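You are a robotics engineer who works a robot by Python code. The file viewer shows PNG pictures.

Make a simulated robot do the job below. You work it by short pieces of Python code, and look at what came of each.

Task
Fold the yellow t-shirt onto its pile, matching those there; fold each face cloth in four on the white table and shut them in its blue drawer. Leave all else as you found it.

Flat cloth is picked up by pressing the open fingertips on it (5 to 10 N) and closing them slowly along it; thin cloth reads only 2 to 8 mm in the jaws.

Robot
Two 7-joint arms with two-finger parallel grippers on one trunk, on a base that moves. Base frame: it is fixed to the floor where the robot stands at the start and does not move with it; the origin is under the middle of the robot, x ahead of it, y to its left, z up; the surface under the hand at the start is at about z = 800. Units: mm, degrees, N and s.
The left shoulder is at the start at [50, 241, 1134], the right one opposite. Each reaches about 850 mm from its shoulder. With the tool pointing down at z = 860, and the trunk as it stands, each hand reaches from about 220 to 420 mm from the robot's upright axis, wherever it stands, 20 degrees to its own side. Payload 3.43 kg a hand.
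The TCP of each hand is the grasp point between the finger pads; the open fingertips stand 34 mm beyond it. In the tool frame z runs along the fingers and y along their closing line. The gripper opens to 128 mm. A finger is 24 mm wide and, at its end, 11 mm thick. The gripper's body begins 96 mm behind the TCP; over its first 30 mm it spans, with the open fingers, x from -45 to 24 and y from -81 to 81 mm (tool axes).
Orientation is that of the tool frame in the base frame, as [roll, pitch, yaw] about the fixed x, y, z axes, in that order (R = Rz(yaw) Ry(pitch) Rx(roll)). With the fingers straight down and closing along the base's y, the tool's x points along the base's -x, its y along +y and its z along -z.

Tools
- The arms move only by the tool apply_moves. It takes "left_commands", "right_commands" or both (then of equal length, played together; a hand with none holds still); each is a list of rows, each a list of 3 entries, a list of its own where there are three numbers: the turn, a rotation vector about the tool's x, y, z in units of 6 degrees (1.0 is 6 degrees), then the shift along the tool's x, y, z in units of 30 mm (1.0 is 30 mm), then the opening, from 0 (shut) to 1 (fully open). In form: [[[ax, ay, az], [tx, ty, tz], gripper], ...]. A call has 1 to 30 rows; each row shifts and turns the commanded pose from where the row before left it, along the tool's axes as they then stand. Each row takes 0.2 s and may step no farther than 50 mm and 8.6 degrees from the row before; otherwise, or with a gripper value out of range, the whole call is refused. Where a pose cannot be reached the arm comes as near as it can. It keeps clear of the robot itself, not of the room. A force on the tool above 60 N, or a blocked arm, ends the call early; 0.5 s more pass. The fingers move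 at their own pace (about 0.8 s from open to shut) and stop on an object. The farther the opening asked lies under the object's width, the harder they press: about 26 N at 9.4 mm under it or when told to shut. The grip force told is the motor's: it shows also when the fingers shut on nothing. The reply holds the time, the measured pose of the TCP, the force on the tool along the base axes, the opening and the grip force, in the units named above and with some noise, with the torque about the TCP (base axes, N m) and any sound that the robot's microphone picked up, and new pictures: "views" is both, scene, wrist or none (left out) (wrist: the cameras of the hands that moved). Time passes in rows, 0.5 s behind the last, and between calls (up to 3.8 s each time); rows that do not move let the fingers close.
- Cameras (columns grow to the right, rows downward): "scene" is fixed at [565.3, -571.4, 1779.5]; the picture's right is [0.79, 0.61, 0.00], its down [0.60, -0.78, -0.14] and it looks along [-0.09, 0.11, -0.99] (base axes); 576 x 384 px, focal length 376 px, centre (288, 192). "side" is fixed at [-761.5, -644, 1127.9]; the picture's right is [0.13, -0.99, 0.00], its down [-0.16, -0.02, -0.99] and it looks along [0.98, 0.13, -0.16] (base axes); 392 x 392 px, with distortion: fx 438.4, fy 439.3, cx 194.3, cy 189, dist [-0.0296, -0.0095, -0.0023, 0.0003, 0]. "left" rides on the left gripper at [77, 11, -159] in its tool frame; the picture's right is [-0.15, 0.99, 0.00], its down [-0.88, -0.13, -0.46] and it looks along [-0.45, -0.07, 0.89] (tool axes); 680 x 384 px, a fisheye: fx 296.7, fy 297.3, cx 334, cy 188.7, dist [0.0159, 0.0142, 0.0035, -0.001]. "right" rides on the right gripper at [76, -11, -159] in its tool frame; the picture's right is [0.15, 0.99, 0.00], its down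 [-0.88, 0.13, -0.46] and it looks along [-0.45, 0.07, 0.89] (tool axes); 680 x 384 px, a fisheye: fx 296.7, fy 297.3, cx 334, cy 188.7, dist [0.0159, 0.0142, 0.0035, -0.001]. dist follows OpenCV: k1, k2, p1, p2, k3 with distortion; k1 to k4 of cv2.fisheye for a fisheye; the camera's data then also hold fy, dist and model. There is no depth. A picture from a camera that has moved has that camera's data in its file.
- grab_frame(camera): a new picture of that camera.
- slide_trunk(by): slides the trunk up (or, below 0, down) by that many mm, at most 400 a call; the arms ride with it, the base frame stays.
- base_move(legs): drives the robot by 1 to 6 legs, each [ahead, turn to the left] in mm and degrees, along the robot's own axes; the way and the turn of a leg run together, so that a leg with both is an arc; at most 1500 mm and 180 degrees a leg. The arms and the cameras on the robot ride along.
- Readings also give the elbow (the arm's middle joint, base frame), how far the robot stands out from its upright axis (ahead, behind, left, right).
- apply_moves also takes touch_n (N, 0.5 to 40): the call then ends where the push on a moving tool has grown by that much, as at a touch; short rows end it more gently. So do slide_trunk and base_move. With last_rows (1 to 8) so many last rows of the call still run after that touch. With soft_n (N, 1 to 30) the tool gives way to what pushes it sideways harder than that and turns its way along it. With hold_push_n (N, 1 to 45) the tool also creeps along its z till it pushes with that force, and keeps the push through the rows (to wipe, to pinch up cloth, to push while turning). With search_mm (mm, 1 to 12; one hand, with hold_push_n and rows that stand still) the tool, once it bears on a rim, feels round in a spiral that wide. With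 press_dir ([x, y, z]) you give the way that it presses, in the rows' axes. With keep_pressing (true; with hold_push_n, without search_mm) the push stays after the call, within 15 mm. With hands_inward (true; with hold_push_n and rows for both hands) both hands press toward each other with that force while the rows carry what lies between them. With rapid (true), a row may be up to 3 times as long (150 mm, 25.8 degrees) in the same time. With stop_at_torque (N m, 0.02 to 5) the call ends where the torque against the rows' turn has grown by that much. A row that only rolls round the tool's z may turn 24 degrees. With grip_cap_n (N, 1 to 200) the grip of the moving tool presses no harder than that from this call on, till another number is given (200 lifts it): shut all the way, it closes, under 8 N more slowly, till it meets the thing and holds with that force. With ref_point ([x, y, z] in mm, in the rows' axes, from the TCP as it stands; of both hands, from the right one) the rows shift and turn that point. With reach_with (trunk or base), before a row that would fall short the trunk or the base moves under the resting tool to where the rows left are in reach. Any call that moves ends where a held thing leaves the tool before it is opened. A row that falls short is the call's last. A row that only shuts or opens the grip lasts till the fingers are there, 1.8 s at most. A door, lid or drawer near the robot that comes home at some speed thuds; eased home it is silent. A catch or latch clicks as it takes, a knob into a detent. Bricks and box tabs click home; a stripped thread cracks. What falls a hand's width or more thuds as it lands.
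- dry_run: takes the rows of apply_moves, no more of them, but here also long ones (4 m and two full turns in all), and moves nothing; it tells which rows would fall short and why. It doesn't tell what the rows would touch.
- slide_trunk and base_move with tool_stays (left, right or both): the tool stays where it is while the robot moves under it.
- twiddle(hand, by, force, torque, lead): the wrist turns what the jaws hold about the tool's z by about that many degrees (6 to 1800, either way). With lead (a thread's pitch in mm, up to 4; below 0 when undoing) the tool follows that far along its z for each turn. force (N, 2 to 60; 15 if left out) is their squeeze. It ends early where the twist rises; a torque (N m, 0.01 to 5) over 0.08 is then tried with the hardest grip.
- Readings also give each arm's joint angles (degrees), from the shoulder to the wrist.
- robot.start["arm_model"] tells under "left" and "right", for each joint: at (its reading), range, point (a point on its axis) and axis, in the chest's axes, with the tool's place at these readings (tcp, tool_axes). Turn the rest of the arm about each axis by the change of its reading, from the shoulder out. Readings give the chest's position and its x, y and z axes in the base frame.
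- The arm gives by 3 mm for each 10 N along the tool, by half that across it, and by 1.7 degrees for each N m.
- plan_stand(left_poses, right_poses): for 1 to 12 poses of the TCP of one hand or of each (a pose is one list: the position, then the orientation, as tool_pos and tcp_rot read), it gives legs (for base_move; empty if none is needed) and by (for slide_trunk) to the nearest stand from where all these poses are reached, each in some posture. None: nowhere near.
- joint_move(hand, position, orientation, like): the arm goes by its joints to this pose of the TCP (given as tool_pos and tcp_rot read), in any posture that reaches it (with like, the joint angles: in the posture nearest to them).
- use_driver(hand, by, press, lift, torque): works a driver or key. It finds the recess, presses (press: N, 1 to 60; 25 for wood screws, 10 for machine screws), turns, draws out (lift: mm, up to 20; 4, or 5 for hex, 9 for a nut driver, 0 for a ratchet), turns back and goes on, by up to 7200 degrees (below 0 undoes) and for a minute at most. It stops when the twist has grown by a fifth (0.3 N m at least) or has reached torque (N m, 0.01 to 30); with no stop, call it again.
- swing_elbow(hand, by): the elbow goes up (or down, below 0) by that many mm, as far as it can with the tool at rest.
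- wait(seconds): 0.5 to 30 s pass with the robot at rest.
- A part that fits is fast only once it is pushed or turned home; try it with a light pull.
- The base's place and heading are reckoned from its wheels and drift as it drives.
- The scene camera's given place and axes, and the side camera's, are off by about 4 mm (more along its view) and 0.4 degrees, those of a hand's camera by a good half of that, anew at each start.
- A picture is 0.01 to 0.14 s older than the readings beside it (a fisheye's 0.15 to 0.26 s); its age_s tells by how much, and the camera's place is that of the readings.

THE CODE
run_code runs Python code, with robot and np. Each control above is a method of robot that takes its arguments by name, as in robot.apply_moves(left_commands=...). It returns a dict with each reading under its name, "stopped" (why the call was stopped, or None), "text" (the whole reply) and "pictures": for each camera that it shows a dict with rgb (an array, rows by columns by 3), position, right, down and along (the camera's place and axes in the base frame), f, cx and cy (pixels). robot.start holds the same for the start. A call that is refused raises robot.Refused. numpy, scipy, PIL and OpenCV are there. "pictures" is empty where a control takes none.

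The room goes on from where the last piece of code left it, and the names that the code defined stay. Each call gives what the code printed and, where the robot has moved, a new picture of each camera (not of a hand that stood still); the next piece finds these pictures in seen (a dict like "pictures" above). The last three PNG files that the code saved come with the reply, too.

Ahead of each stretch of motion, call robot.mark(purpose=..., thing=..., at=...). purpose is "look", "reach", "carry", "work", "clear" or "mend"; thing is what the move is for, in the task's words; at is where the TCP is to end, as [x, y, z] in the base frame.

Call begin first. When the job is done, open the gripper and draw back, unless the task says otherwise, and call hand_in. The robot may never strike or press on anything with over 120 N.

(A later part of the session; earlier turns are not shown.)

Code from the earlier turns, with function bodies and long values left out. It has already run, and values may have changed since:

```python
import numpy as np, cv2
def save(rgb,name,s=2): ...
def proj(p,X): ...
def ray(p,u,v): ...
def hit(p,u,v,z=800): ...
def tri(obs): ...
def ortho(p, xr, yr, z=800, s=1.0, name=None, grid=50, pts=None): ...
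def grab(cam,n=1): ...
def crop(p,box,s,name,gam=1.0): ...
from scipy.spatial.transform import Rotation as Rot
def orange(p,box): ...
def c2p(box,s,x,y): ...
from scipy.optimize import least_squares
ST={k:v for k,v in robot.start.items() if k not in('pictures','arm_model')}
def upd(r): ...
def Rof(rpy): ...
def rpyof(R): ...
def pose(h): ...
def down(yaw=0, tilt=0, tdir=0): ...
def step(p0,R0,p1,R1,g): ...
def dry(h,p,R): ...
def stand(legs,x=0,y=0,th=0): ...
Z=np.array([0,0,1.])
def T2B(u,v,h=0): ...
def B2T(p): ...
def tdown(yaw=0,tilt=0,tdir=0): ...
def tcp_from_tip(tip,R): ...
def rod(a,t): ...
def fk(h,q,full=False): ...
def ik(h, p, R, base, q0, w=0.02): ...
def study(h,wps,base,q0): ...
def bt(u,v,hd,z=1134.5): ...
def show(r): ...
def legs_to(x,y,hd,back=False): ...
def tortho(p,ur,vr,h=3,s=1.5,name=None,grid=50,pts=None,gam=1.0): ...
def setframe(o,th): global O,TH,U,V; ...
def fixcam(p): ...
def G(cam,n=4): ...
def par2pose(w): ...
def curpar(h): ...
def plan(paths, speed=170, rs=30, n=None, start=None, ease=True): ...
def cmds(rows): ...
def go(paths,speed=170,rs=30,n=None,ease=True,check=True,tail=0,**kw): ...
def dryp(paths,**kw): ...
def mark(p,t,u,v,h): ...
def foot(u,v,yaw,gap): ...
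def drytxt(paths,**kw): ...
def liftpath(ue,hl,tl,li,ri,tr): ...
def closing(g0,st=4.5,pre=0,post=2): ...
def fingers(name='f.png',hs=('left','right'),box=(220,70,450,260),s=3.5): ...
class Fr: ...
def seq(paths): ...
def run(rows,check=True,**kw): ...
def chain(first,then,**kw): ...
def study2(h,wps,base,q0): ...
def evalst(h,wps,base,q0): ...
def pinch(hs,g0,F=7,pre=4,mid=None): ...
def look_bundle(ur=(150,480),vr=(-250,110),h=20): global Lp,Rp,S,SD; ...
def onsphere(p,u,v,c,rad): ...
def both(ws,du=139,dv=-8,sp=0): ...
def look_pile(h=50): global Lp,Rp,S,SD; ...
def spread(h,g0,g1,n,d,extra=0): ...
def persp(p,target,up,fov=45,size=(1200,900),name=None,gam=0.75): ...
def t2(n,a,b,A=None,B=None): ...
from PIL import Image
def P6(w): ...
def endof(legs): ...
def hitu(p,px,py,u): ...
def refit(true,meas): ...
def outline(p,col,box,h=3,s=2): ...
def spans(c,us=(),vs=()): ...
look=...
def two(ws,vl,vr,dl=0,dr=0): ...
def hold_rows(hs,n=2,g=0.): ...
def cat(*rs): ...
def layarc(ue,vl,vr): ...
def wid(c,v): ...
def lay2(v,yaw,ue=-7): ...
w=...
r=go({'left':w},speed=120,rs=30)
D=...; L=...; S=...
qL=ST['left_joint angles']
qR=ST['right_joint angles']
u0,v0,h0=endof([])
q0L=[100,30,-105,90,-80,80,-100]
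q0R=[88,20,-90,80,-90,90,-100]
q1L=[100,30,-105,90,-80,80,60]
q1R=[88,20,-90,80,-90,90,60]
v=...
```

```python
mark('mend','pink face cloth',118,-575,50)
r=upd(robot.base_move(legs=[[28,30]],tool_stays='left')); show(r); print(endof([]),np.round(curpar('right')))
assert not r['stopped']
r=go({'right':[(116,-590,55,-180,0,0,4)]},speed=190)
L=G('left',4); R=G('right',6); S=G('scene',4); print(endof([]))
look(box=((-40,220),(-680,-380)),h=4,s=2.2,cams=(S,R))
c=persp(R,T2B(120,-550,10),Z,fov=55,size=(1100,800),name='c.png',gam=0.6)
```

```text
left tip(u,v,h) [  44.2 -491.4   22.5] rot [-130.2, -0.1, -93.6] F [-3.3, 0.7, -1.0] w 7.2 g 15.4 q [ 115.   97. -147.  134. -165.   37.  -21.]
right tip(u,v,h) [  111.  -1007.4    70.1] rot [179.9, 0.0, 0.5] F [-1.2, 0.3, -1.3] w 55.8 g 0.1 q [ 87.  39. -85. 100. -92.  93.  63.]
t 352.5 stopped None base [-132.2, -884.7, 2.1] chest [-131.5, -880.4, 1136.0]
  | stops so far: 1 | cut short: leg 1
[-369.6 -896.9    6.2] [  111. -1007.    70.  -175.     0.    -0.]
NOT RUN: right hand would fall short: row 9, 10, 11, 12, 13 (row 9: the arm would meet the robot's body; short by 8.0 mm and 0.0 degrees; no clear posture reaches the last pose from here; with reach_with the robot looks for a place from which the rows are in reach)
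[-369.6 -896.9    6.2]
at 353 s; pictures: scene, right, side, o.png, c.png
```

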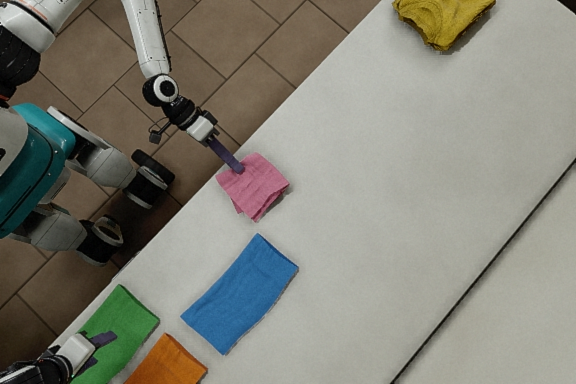

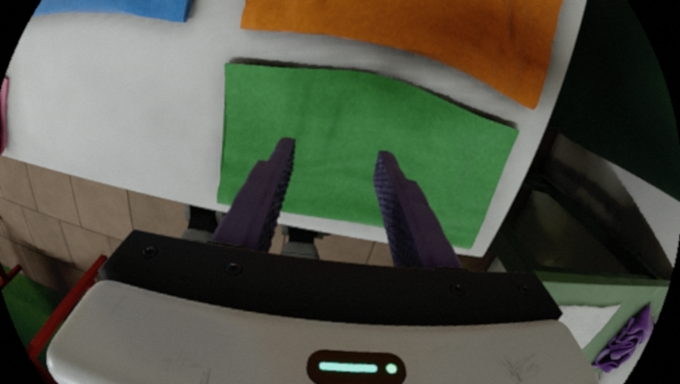

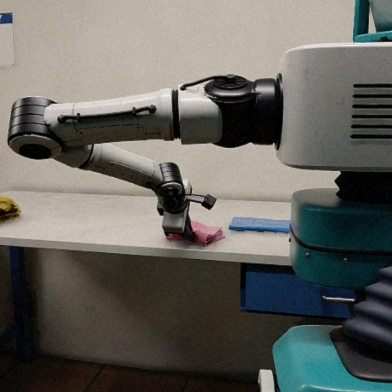

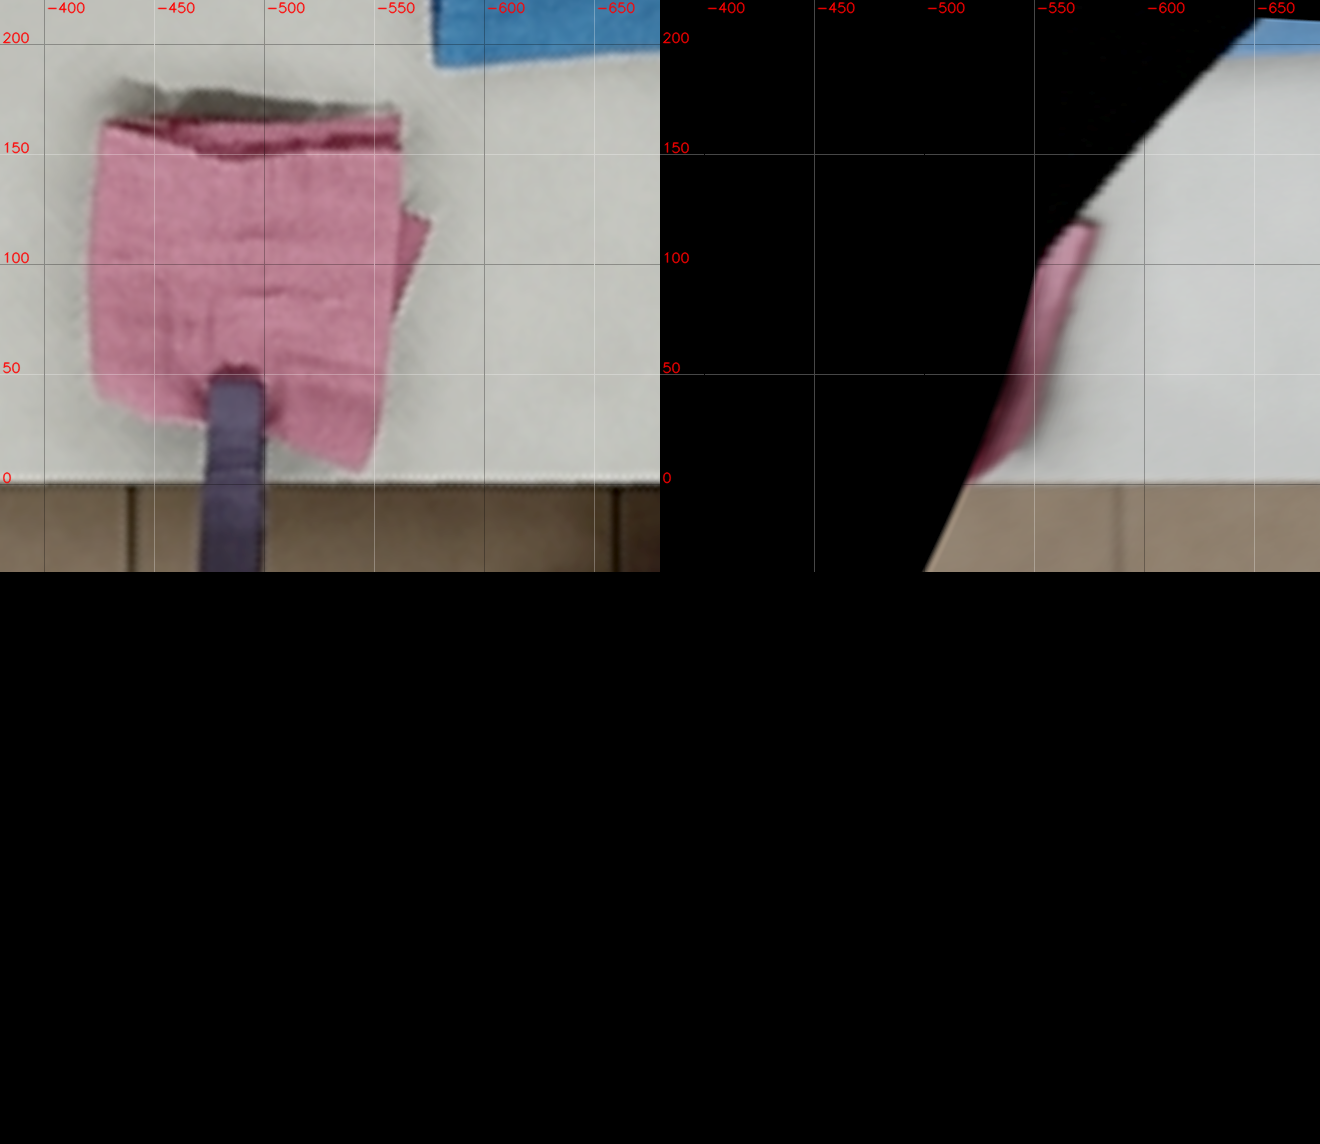

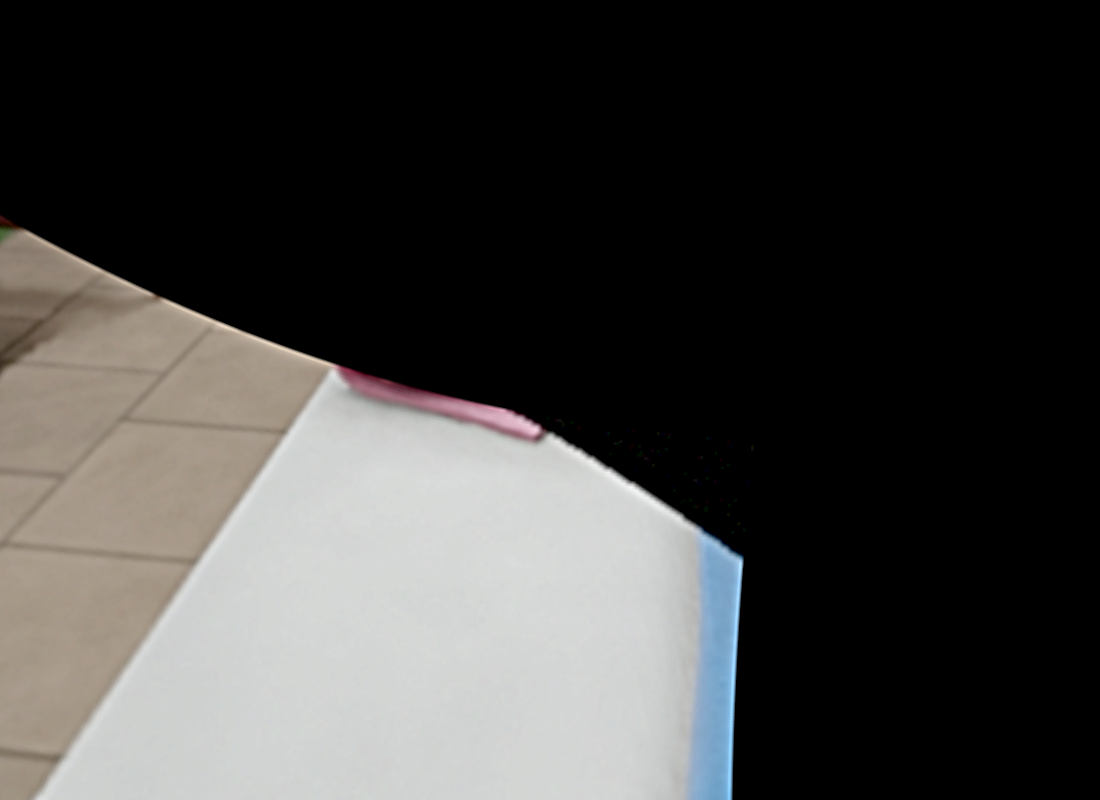

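```python
qL=ST['left_joint angles']; print(np.round(qL),np.round(B2T(ST['left_elbow'])))
for legs in ([[0,0]],[[10,12]],[[20,25]]):
    e=endof(legs); b=bt(*e); print(e)
    study2('left',[(44,-492,22,90,50,0,0),(44,-492,22,90,40,0,0),(12,-500,22,90,40,0,0)],b,[80,90,-120,135,-150,45,-30])
```

```text
[ 115.   97. -147.  134. -165.   37.  -21.] [-397. -342.  309.]
[-369.6 -896.9    6.2]
left (44, -492, 22, 90, 50, 0, 0) err 0 [ 111.   98. -142.  133. -164.   36.  -22.] elbow [-400. -347.  310.] wrist [-163. -492.  196.]
left (44, -492, 22, 90, 40, 0, 0) err 0 [ 106.   92. -130.  131. -139.   43.  -36.] elbow [-373. -343.  323.] wrist [-130. -492.  229.]
left (12, -500, 22, 90, 40, 0, 0) err 0 [ 103.   98. -128.  137. -142.   45.  -37.] elbow [-406. -347.  316.] wrist [-162. -500.  229.]
[-359.8 -894.8   18.2]
left (44, -492, 22, 90, 50, 0, 0) err 0 [  74.   77. -102.  127. -160.   37.  -22.] elbow [-399. -341.  305.] wrist [-163. -492.  196.]
left (44, -492, 22, 90, 40, 0, 0) err 0 [  81.   73. -103.  124. -136.   45.  -37.] elbow [-375. -340.  314.] wrist [-130. -492.  229.]
left (12, -500, 22, 90, 40, 0, 0) err 0 [  80.   78. -103.  131. -140.   46.  -35.] elbow [-401. -340.  315.] wrist [-162. -500.  229.]
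[-350.8 -890.6   31.2]
left (44, -492, 22, 90, 50, 0, 0) err 0 [  76.   58. -102.  118. -152.   37.  -29.] elbow [-412. -352.  288.] wrist [-163. -492.  196.]
left (44, -492, 22, 90, 40, 0, 0) err 0 [  85.   53. -104.  115. -131.   44.  -41.] elbow [-383. -353.  311.] wrist [-130. -492.  229.]
left (12, -500, 22, 90, 40, 0, 0) err 0 [  84.   58. -104.  122. -135.   45.  -38.] elbow [-409. -350.  310.] wrist [-162. -500.  229.]
at 353 s; pictures: none, as the robot has not moved
```

```python
def ikel(h,w,base,q0,eh):
    p,R_=par2pose(w); Rb=rod(Z,np.radians(base[2])); o=np.array([base[0],base[1],base[3]]); pc=Rb.T@(p-o); Rc=Rb.T@R_
    def f(q):
        a,b,pts=fk(h,q,True); return np.r_[a-pc,Rot.from_matrix(Rc.T@b).as_rotvec()*300,(pts[3][2]+base[3]-800-eh),0.001*(q-q0)]
    s=least_squares(f,np.array(q0,float)); return s.x,np.linalg.norm(s.fun[:7])
for legs in ([[0,0]],[[5,6]],[[10,12]],[[20,25]]):
    b=bt(*endof(legs)); print(legs)
    for lean in (50,42):
        print('  ',lean,[ (eh,list(np.round(ikel('left',(44,-492,22,90,lean,0,0),b,np.array(qL),eh)[0][[0,1,2,4]]).astype(int))) for eh in (290,310,330,350)])
```

```text
[[0, 0]]
   50 [(290, [np.int64(125), np.int64(101), np.int64(-154), np.int64(-160)]), (310, [np.int64(110), np.int64(97), np.int64(-142), np.int64(-164)]), (330, [np.int64(75), np.int64(95), np.int64(-109), np.int64(-169)]), (350, [np.int64(20), np.int64(95), np.int64(-56), np.int64(-174)])]
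   42 [(290, [np.int64(140), np.int64(99), np.int64(-162), np.int64(-141)]), (310, [np.int64(126), np.int64(95), np.int64(-150), np.int64(-143)]), (330, [np.int64(71), np.int64(92), np.int64(-97), np.int64(-145)]), (350, [np.int64(5), np.int64(95), np.int64(-33), np.int64(-148)])]
[[5, 6]]
   50 [(290, [np.int64(191), np.int64(97), np.int64(-220), np.int64(-159)]), (310, [np.int64(53), np.int64(86), np.int64(-83), np.int64(-163)]), (330, [np.int64(101), np.int64(84), np.int64(-134), np.int64(-167)]), (350, [np.int64(121), np.int64(80), np.int64(-156), np.int64(-172)])]
   42 [(290, [np.int64(213), np.int64(98), np.int64(-234), np.int64(-140)]), (310, [np.int64(243), np.int64(97), np.int64(-266), np.int64(-142)]), (330, [np.int64(95), np.int64(82), np.int64(-121), np.int64(-144)]), (350, [np.int64(115), np.int64(79), np.int64(-142), np.int64(-146)])]
[[10, 12]]
   50 [(290, [np.int64(60), np.int64(77), np.int64(-87), np.int64(-158)]), (310, [np.int64(78), np.int64(76), np.int64(-108), np.int64(-161)]), (330, [np.int64(94), np.int64(74), np.int64(-125), np.int64(-165)]), (350, [np.int64(106), np.int64(71), np.int64(-139), np.int64(-170)])]
   42 [(290, [np.int64(64), np.int64(74), np.int64(-85), np.int64(-139)]), (310, [np.int64(79), np.int64(74), np.int64(-101), np.int64(-140)]), (330, [np.int64(92), np.int64(72), np.int64(-116), np.int64(-142)]), (350, [np.int64(103), np.int64(70), np.int64(-129), np.int64(-144)])]
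[[20, 25]]
   50 [(290, [np.int64(77), np.int64(58), np.int64(-103), np.int64(-153)]), (310, [np.int64(85), np.int64(56), np.int64(-112), np.int64(-156)]), (330, [np.int64(92), np.int64(54), np.int64(-120), np.int64(-159)]), (350, [np.int64(98), np.int64(52), np.int64(-128), np.int64(-164)])]
   42 [(290, [np.int64(78), np.int64(55), np.int64(-97), np.int64(-134)]), (310, [np.int64(84), np.int64(54), np.int64(-105), np.int64(-135)]), (330, [np.int64(91), np.int64(52), np.int64(-113), np.int64(-136)]), (350, [np.int64(97), np.int64(51), np.int64(-121), np.int64(-138)])]
at 353 s; pictures: none, as the robot has not moved
```

```python
r=go({'left':[(44,-491.5,22,90,42,0,0)]},rs=25)
e=B2T(ST['left_elbow']); print(e)
if ST['left_joint angles'][2]<-120:
    r=upd(robot.swing_elbow(hand='left',by=float(np.clip(328-e[2],8,30)))); show(r); print(B2T(ST['left_elbow']))
r=upd(robot.base_move(legs=[[20,25]],tool_stays='left')); show(r); print(endof([]),np.round(curpar('right')))
```

```text
rows 4
left tip(u,v,h) [  43.5 -491.9   21.7] rot [-137.8, -0.1, -94.1] F [-4.2, 0.8, -1.7] w 7.2 g 15.6 q [ 115.   93. -141.  132. -145.   42.  -33.]
right tip(u,v,h) [  111.1 -1007.3    70.2] rot [179.8, 0.0, 0.6] F [-1.2, 0.3, -1.2] w 55.8 g 0.1 q [ 87.  39. -85. 100. -92.  93.  63.]
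t 354.2 stopped None base [-132.2, -884.7, 2.1] chest [-131.6, -880.4, 1136.0]
  | left joints allow a turn about the tool's z of: [140.0, -200.0] | stops so far: 1
[-377.90022074 -338.41064671  320.        ]
left tip(u,v,h) [  43.3 -491.9   21.6] rot [-137.9, -0.1, -94.1] F [-4.2, 0.9, -1.7] w 7.2 g 15.1 q [ 115.   93. -141.  132. -145.   42.  -33.]
right tip(u,v,h) [  111.1 -1007.4    70.2] rot [179.8, 0.0, 0.6] F [-1.1, 0.2, -1.2] w 55.8 g 0.0 q [ 87.  39. -85. 100. -92.  93.  63.]
t 354.9 stopped None base [-132.2, -884.7, 2.1] chest [-131.6, -880.4, 1136.0]
  | stops so far: 1
[-377.90022074 -338.41064671  320.        ]
left tip(u,v,h) [  39.7 -489.5   21.3] rot [-138.0, 0.0, -93.5] F [-4.7, -1.0, -1.2] w 7.2 g 15.3 q [ 105.   46. -131.  116. -143.   32.  -17.]
right tip(u,v,h) [ 132.2 -783.8   69.8] rot [179.8, 0.1, 26.1] F [-0.1, -0.3, 0.2] w 55.8 g 0.0 q [ 87.  38. -85. 100. -92.  93.  63.]
t 359.4 stopped None base [-112.0, -876.9, 27.7] chest [-112.4, -875.8, 1135.9]
  | stops so far: 1
[-350.  -887.7   31.8] [ 132. -784.   70. -150.    0.   -0.]
at 359 s; pictures: scene, right, left, side
```

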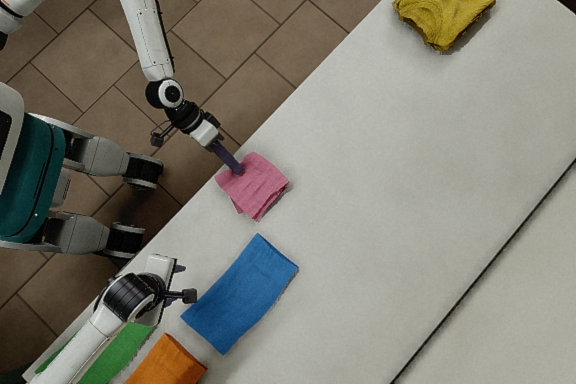

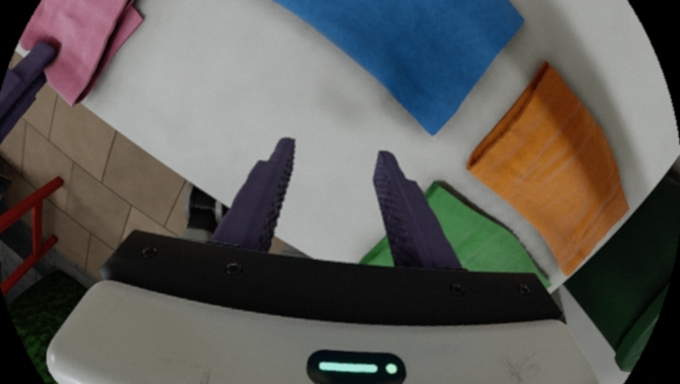

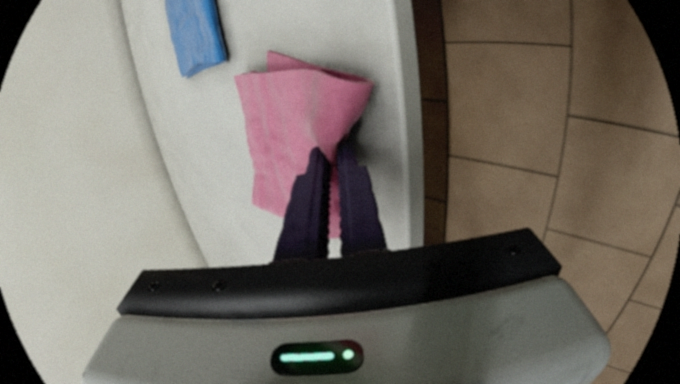

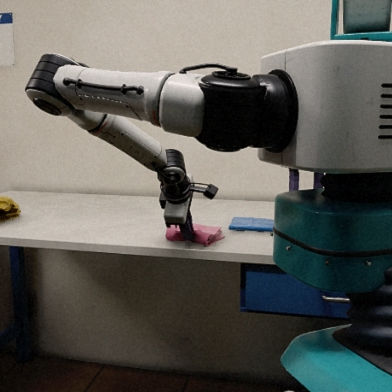

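```python
r=go({'right':[(114,-604,45,-180,0,0,3)]},speed=170)
L=G('left',4); R=G('right',8); S=G('scene',4); print(endof([]))
a=tortho(S,(-40,230),(-680,-380),4,2.2,gam=0.8,grid=25); b=tortho(R,(-40,230),(-680,-380),4,2.2,gam=0.7,grid=25); Image.fromarray(np.hstack([a,b])).save('o.png')
c=persp(R,T2B(110,-550,10),Z,fov=55,size=(1100,800),name='c.png',gam=0.6)
```

```text
rows 8
left tip(u,v,h) [  39.7 -489.2   21.4] rot [-138.0, 0.1, -93.4] F [-4.3, -1.0, -1.0] w 7.2 g 15.6 q [ 105.   46. -131.  116. -143.   32.  -17.]
right tip(u,v,h) [ 114.2 -604.3   44.9] rot [179.9, 0.1, -4.1] F [-1.5, -1.6, -1.1] w 11.1 g 0.1 q [ 86.   4. -86.  60. -95.  91.  88.]
t 362.2 stopped None base [-112.0, -876.9, 27.7] chest [-112.4, -875.8, 1135.9]
  | right joints allow a turn about the tool's z of: [80.0, -260.0] | stops so far: 1
[-350.  -887.7   31.8]
at 362 s; pictures: scene, right, side, o.png, c.png
```

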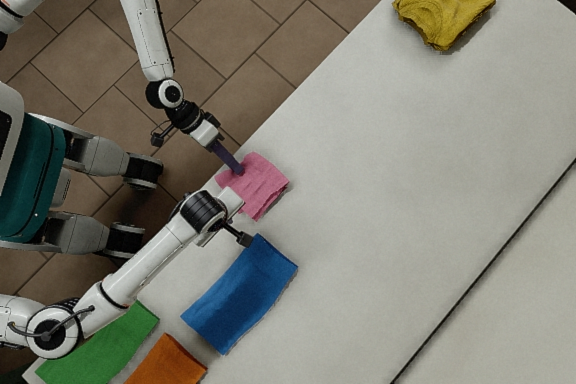

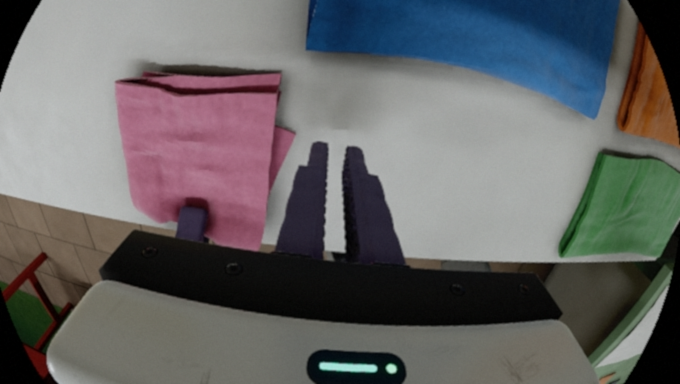

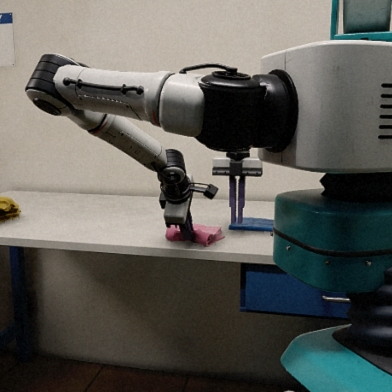

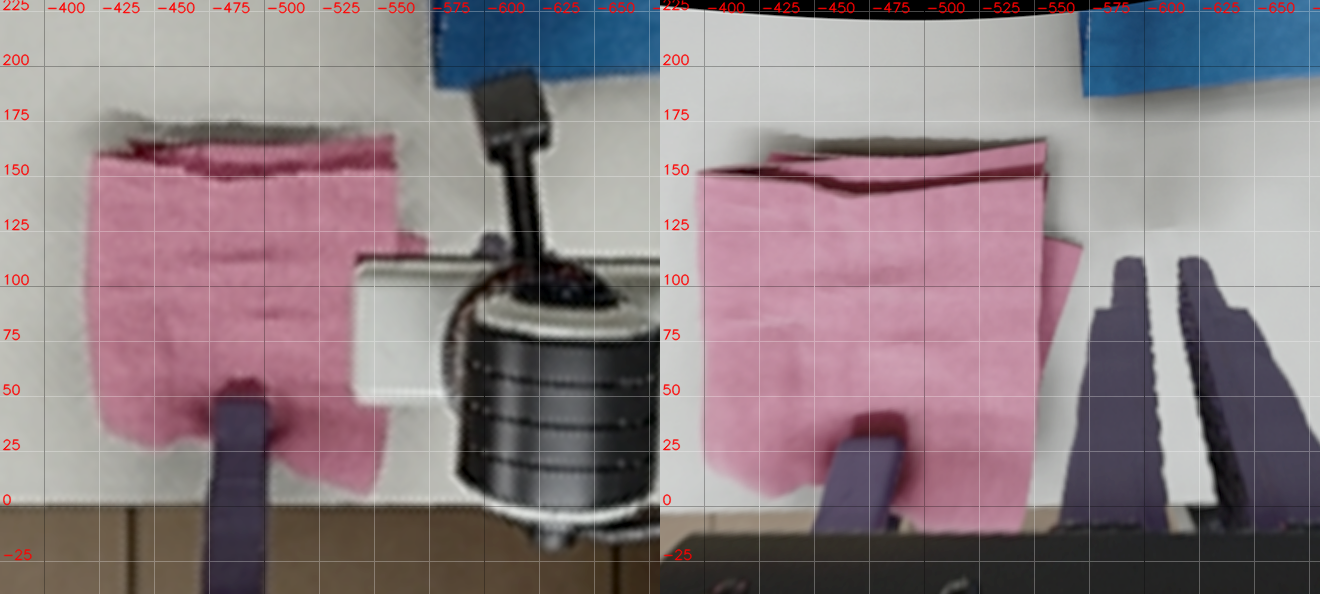

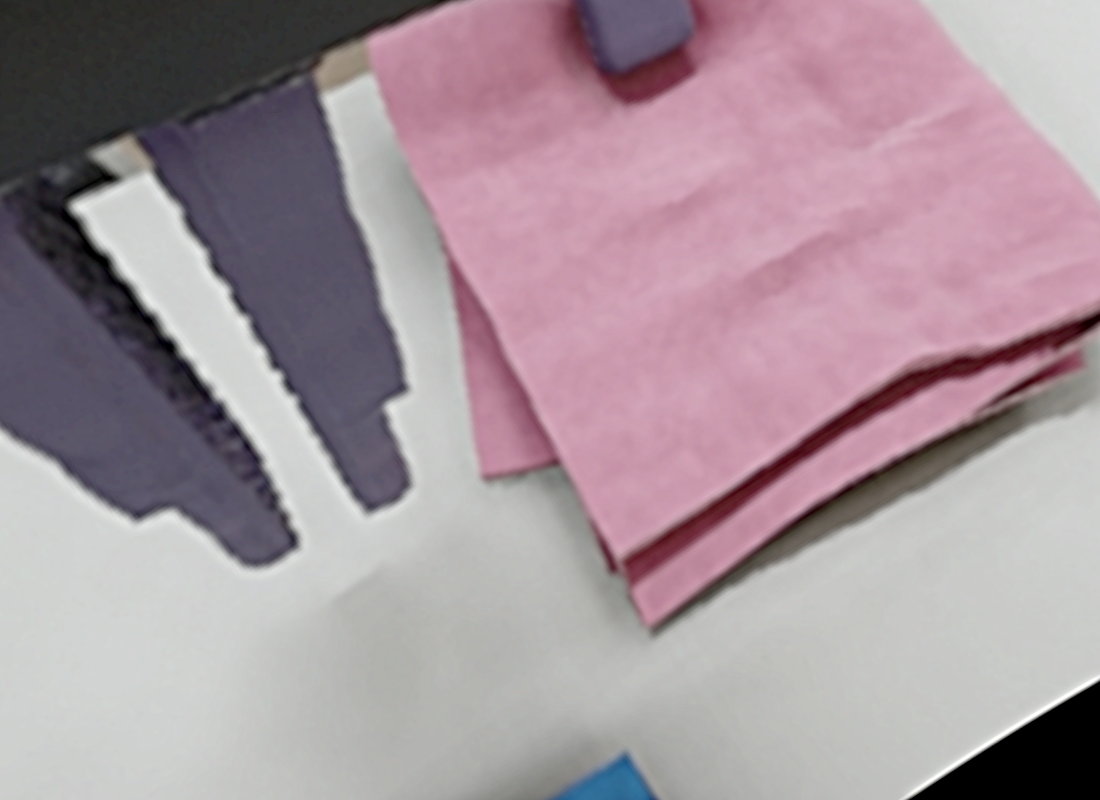

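```python
mark('mend','pink face cloth',148,-575,3)
r=go({'right':[(111,-580,22,-180,0,0,12),(110,-576,7.5,-180,0,0,12)]},speed=90)
assert r is not None and not r['stopped']
c=curpar('right')
rows,_=plan({'right':[(c[0]+38,c[1]+1.5,c[2],*c[3:],12)]},speed=45)
r=run(cat(hold_rows(['right'],4,12/128),rows),hold_push_n=5)
L=G('left',4); R=G('right',8); S=G('scene',4); D=G('side',4)
a=tortho(S,(-40,230),(-680,-380),8,2.2,gam=0.8,grid=25); b=tortho(R,(-40,230),(-680,-380),8,2.2,gam=0.7,grid=25); Image.fromarray(np.hstack([a,b])).save('o.png')
c=persp(R,T2B(120,-530,10),Z,fov=60,size=(1100,800),name='c.png',gam=0.6)
c=persp(L,T2B(90,-520,10),Z,fov=55,size=(1000,700),name='d.png',gam=0.6)
```

```text
rows 5
left tip(u,v,h) [  39.8 -489.3   21.4] rot [-138.0, 0.1, -93.5] F [-4.2, -1.0, -0.9] w 7.2 g 15.4 q [ 105.   46. -131.  116. -143.   32.  -17.]
right tip(u,v,h) [ 109.8 -576.     7.6] rot [-179.8, -0.2, -4.1] F [-1.9, -1.8, 2.0] w 12.3 g 0.0 q [ 83.  -3. -88.  49. -97.  87.  84.]
t 363.7 stopped None base [-112.0, -876.9, 27.7] chest [-112.4, -875.8, 1135.9]
  | right joints allow a turn about the tool's z of: [90.0, -250.0] | stops so far: 1
rows 11
left tip(u,v,h) [  39.9 -489.6   21.7] rot [-137.9, 0.0, -93.5] F [-2.9, -1.8, -1.2] w 7.2 g 15.5 q [ 104.   46. -131.  116. -143.   32.  -17.]
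right tip(u,v,h) [ 146.3 -573.5    2.9] rot [-179.5, 0.0, -3.9] F [-5.7, -0.9, 4.2] w 12.6 g 0.1 q [ 83.  -7. -88.  35. -96.  85.  74.]
t 366.2 stopped None base [-112.0, -876.8, 27.7] chest [-112.9, -876.1, 1136.0]
  | right joints allow a turn about the tool's z of: [100.0, -240.0] | stops so far: 1
at 367 s; pictures: scene, right, side, o.png, c.png, d.png
```

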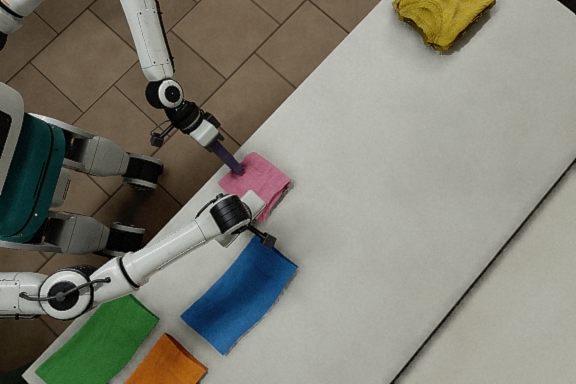

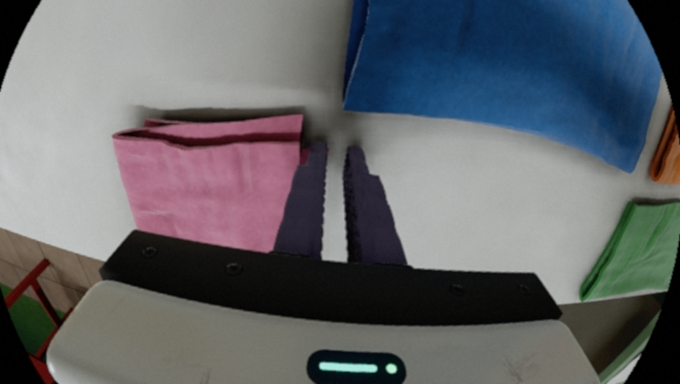

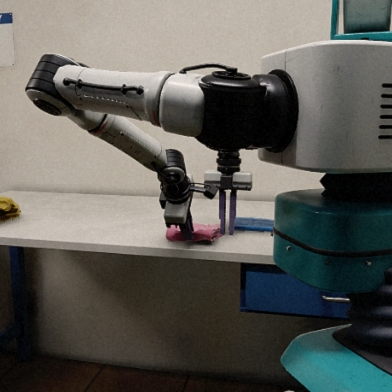

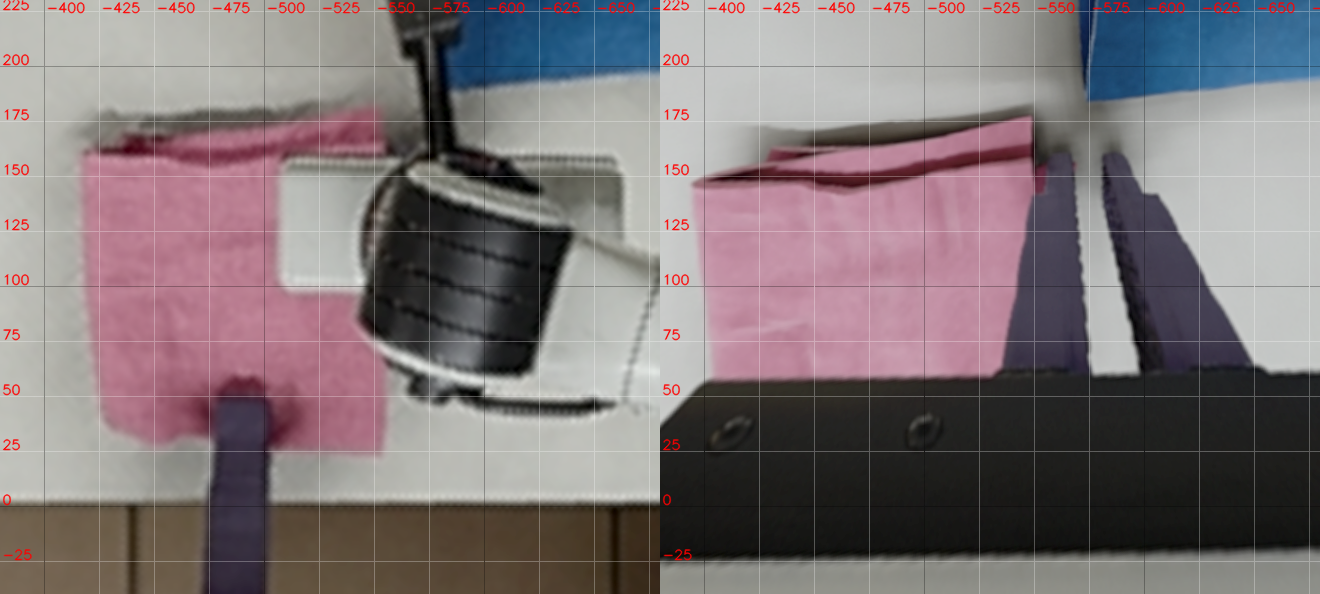

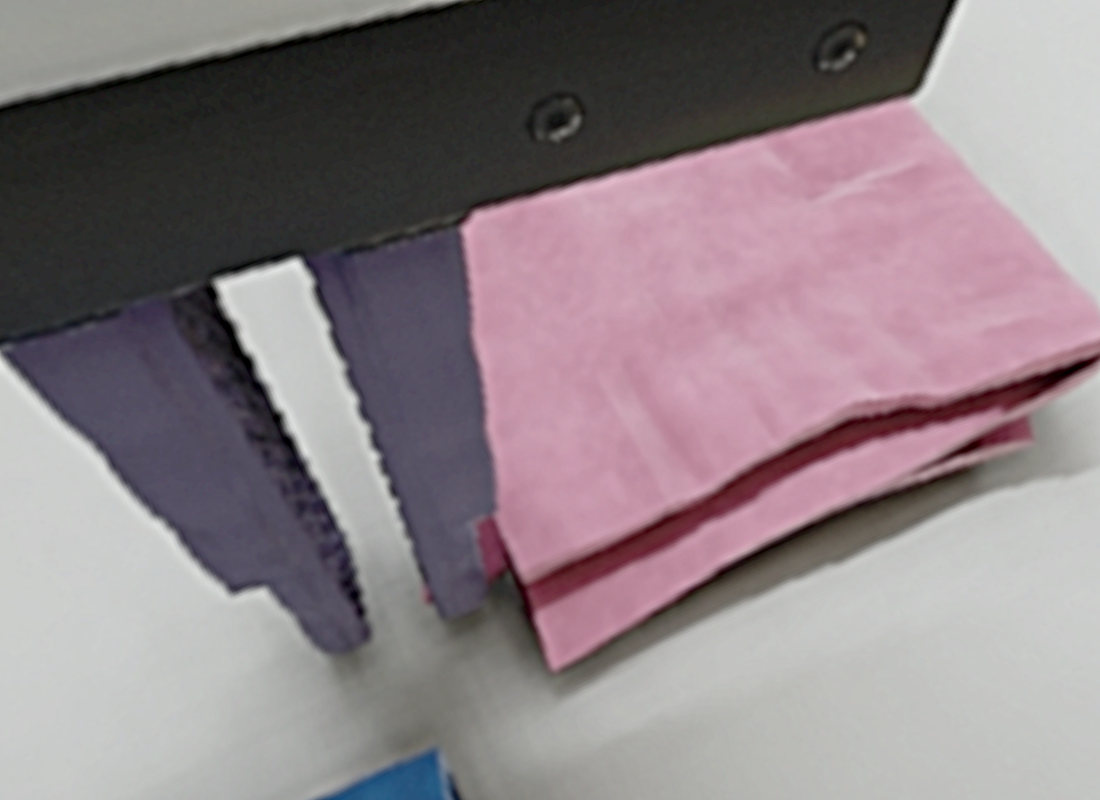

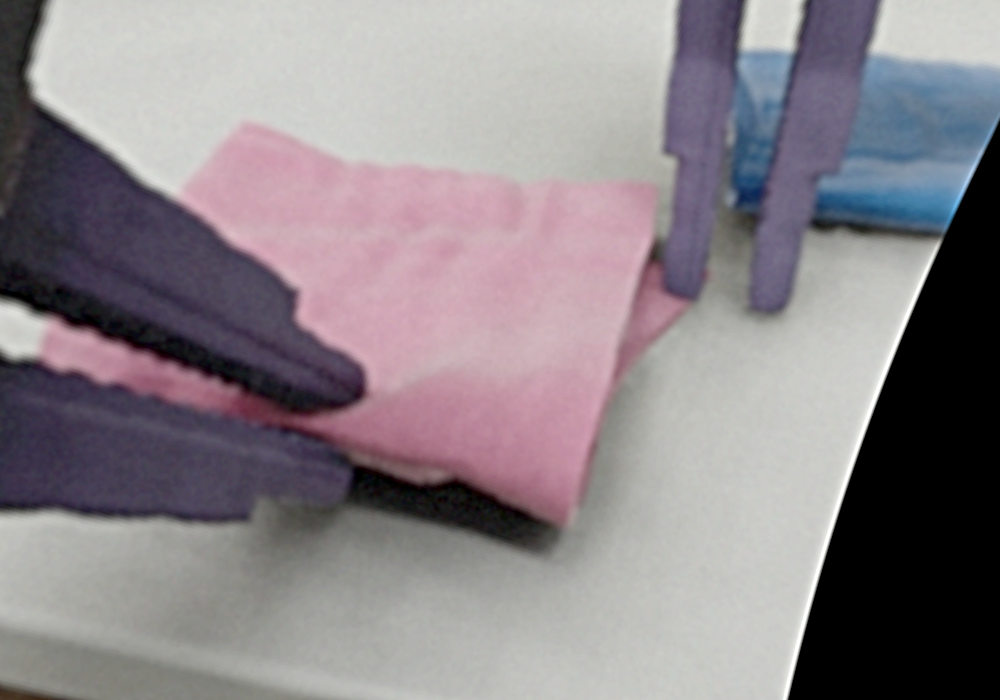

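```python
c=curpar('right')
rows,_=plan({'right':[(c[0]+6,c[1]+8,c[2],*c[3:],12)]},n=2)
r=run(rows,hold_push_n=5)
assert r is not None and not r['stopped']
mark('clear','pink face cloth',0,-490,80)
cl=curpar('left'); cr=curpar('right')
first={'left':[(cl[0],cl[1],cl[2]+3,90,42,0,30),(cl[0]-1,cl[1],cl[2]+4,90,42,0,30),(cl[0]-6,cl[1],cl[2]+6,90,42,0,30)],
       'right':[(cr[0],cr[1]-1,12,-180,0,0,12),(cr[0],cr[1]-3,26,-180,0,0,12),(cr[0],cr[1]-8,42,-180,0,0,12)]}
then={'left':[(8,-490,52,90,38,0,34),(20,-492,100,88,15,0,50)],'right':[(148,-595,62,-180,0,0,25),(135,-625,70,-180,0,0,50)]}
r=run(chain(first,then,speed=110,rs=30))
L=G('left',4); R=G('right',8); S=G('scene',4); D=G('side',4)
a=tortho(S,(-40,230),(-680,-380),12,2.2,gam=0.8,grid=25); b=tortho(R,(-40,230),(-680,-380),12,2.2,gam=0.7,grid=25); Image.fromarray(np.hstack([a,b])).save('o.png')
c=persp(R,T2B(100,-500,10),Z,fov=50,size=(1100,800),name='c.png',gam=0.6)
crop(D,(150,200,260,270),9,'d.png',0.7)
```

```text
rows 2
left tip(u,v,h) [  40.  -489.5   21.7] rot [-137.9, 0.0, -93.4] F [-2.4, -1.8, -1.3] w 7.2 g 16.2 q [ 104.   46. -131.  116. -143.   32.  -17.]
right tip(u,v,h) [ 152.4 -566.4    2.8] rot [-179.7, 0.1, -3.9] F [-4.5, -2.3, 5.7] w 12.3 g 0.1 q [ 83. -12. -88.  26. -96.  85.  69.]
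t 367.3 stopped None base [-112.0, -876.9, 27.7] chest [-112.9, -876.1, 1135.9]
  | right joints allow a turn about the tool's z of: [100.0, -240.0] | stops so far: 1
rows 11
left tip(u,v,h) [  20.1 -491.7   99.9] rot [-165.1, 0.6, -95.9] F [-1.9, -0.9, 0.0] w 48.3 g 0.1 q [ 116.   36. -119.  101.  -79.   60.  -64.]
right tip(u,v,h) [ 136.3 -624.9   67.4] rot [179.7, -0.2, -4.1] F [-0.8, -1.7, -1.4] w 48.3 g 0.0 q [ 88.   8. -86.  62. -94.  93.  86.]
t 370.0 stopped None base [-112.0, -876.9, 27.7] chest [-112.5, -875.8, 1135.5]
  | left joints allow a turn about the tool's z of: [110.0, -240.0] | right joints allow a turn about the tool's z of: [90.0, -250.0] | stops so far: 1
at 370 s; pictures: scene, right, left, side, o.png, c.png, d.png
```

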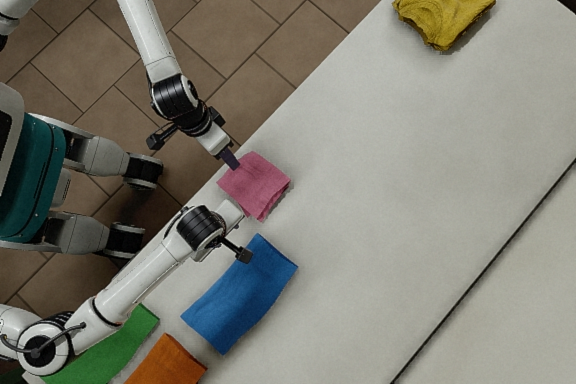

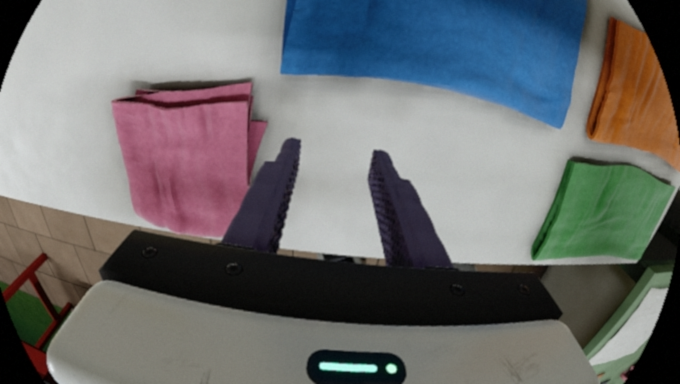

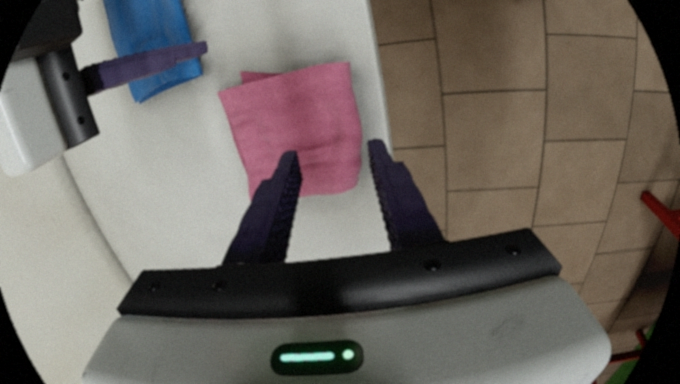

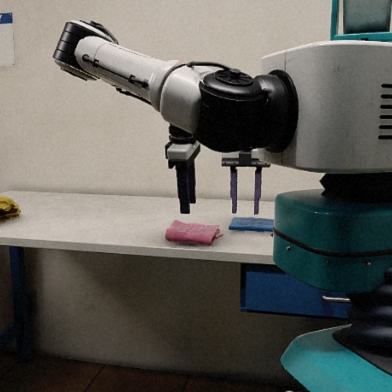

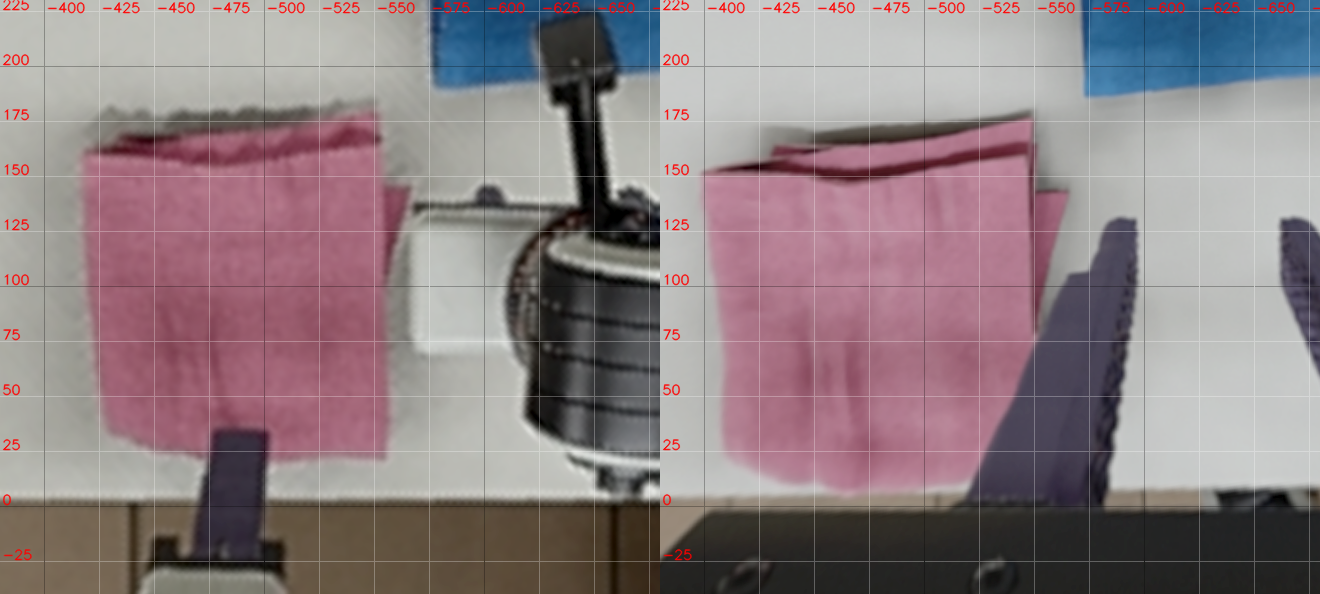

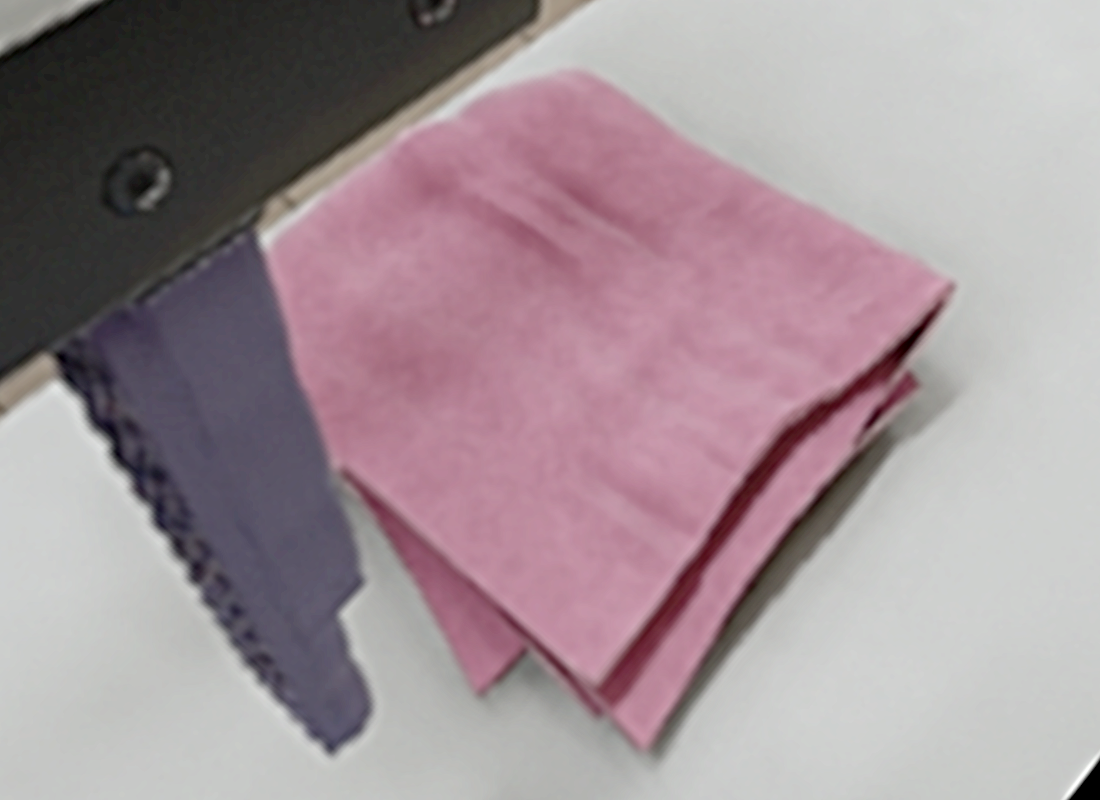

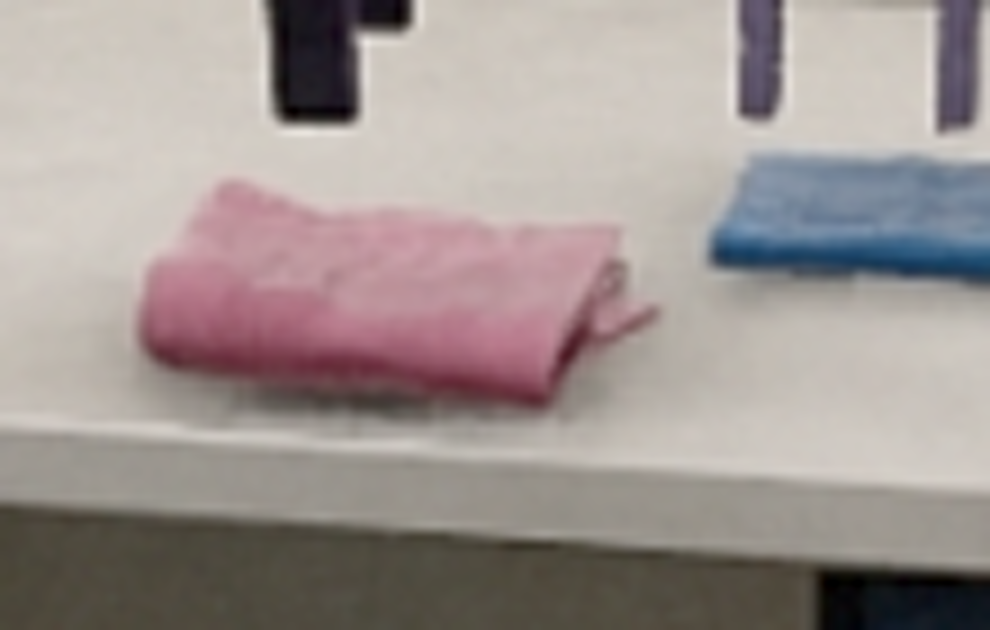

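```python
mark('reach','green face cloth',43,-1054,60)
legs=[[108,-35]]; print(endof(legs))
r=upd(robot.base_move(legs=legs)); show(r); print(endof([]))
L=G('left',4); R=G('right',4); S=G('scene',4)
look(box=((-40,420),(-1240,-520)),h=7,s=0.95)
print(np.round(curpar('left')),np.round(curpar('right')))
```

```text
[-246.9 -861.5   -3.2]
left tip(u,v,h) [ 287.1 -758.7   99.4] rot [-165.1, 0.6, -132.3] F [-1.4, -0.4, -0.2] w 48.3 g 0.1 q [ 116.   36. -119.  101.  -79.   60.  -64.]
right tip(u,v,h) [ 302.7 -935.1   67.2] rot [179.9, 0.0, -40.2] F [-1.5, -0.3, -1.0] w 48.3 g 0.2 q [ 88.   8. -86.  62. -94.  93.  86.]
t 372.2 stopped None base [-7.1, -852.9, -8.5] chest [-5.1, -856.9, 1135.6]
  | stops so far: 1
[-247.1 -856.4   -4.4]
[ 287. -759.   99.   52.   12.   -9.] [ 303. -935.   67.  144.   -0.   -0.]
at 372 s; pictures: scene, right, left, side, o.png
```

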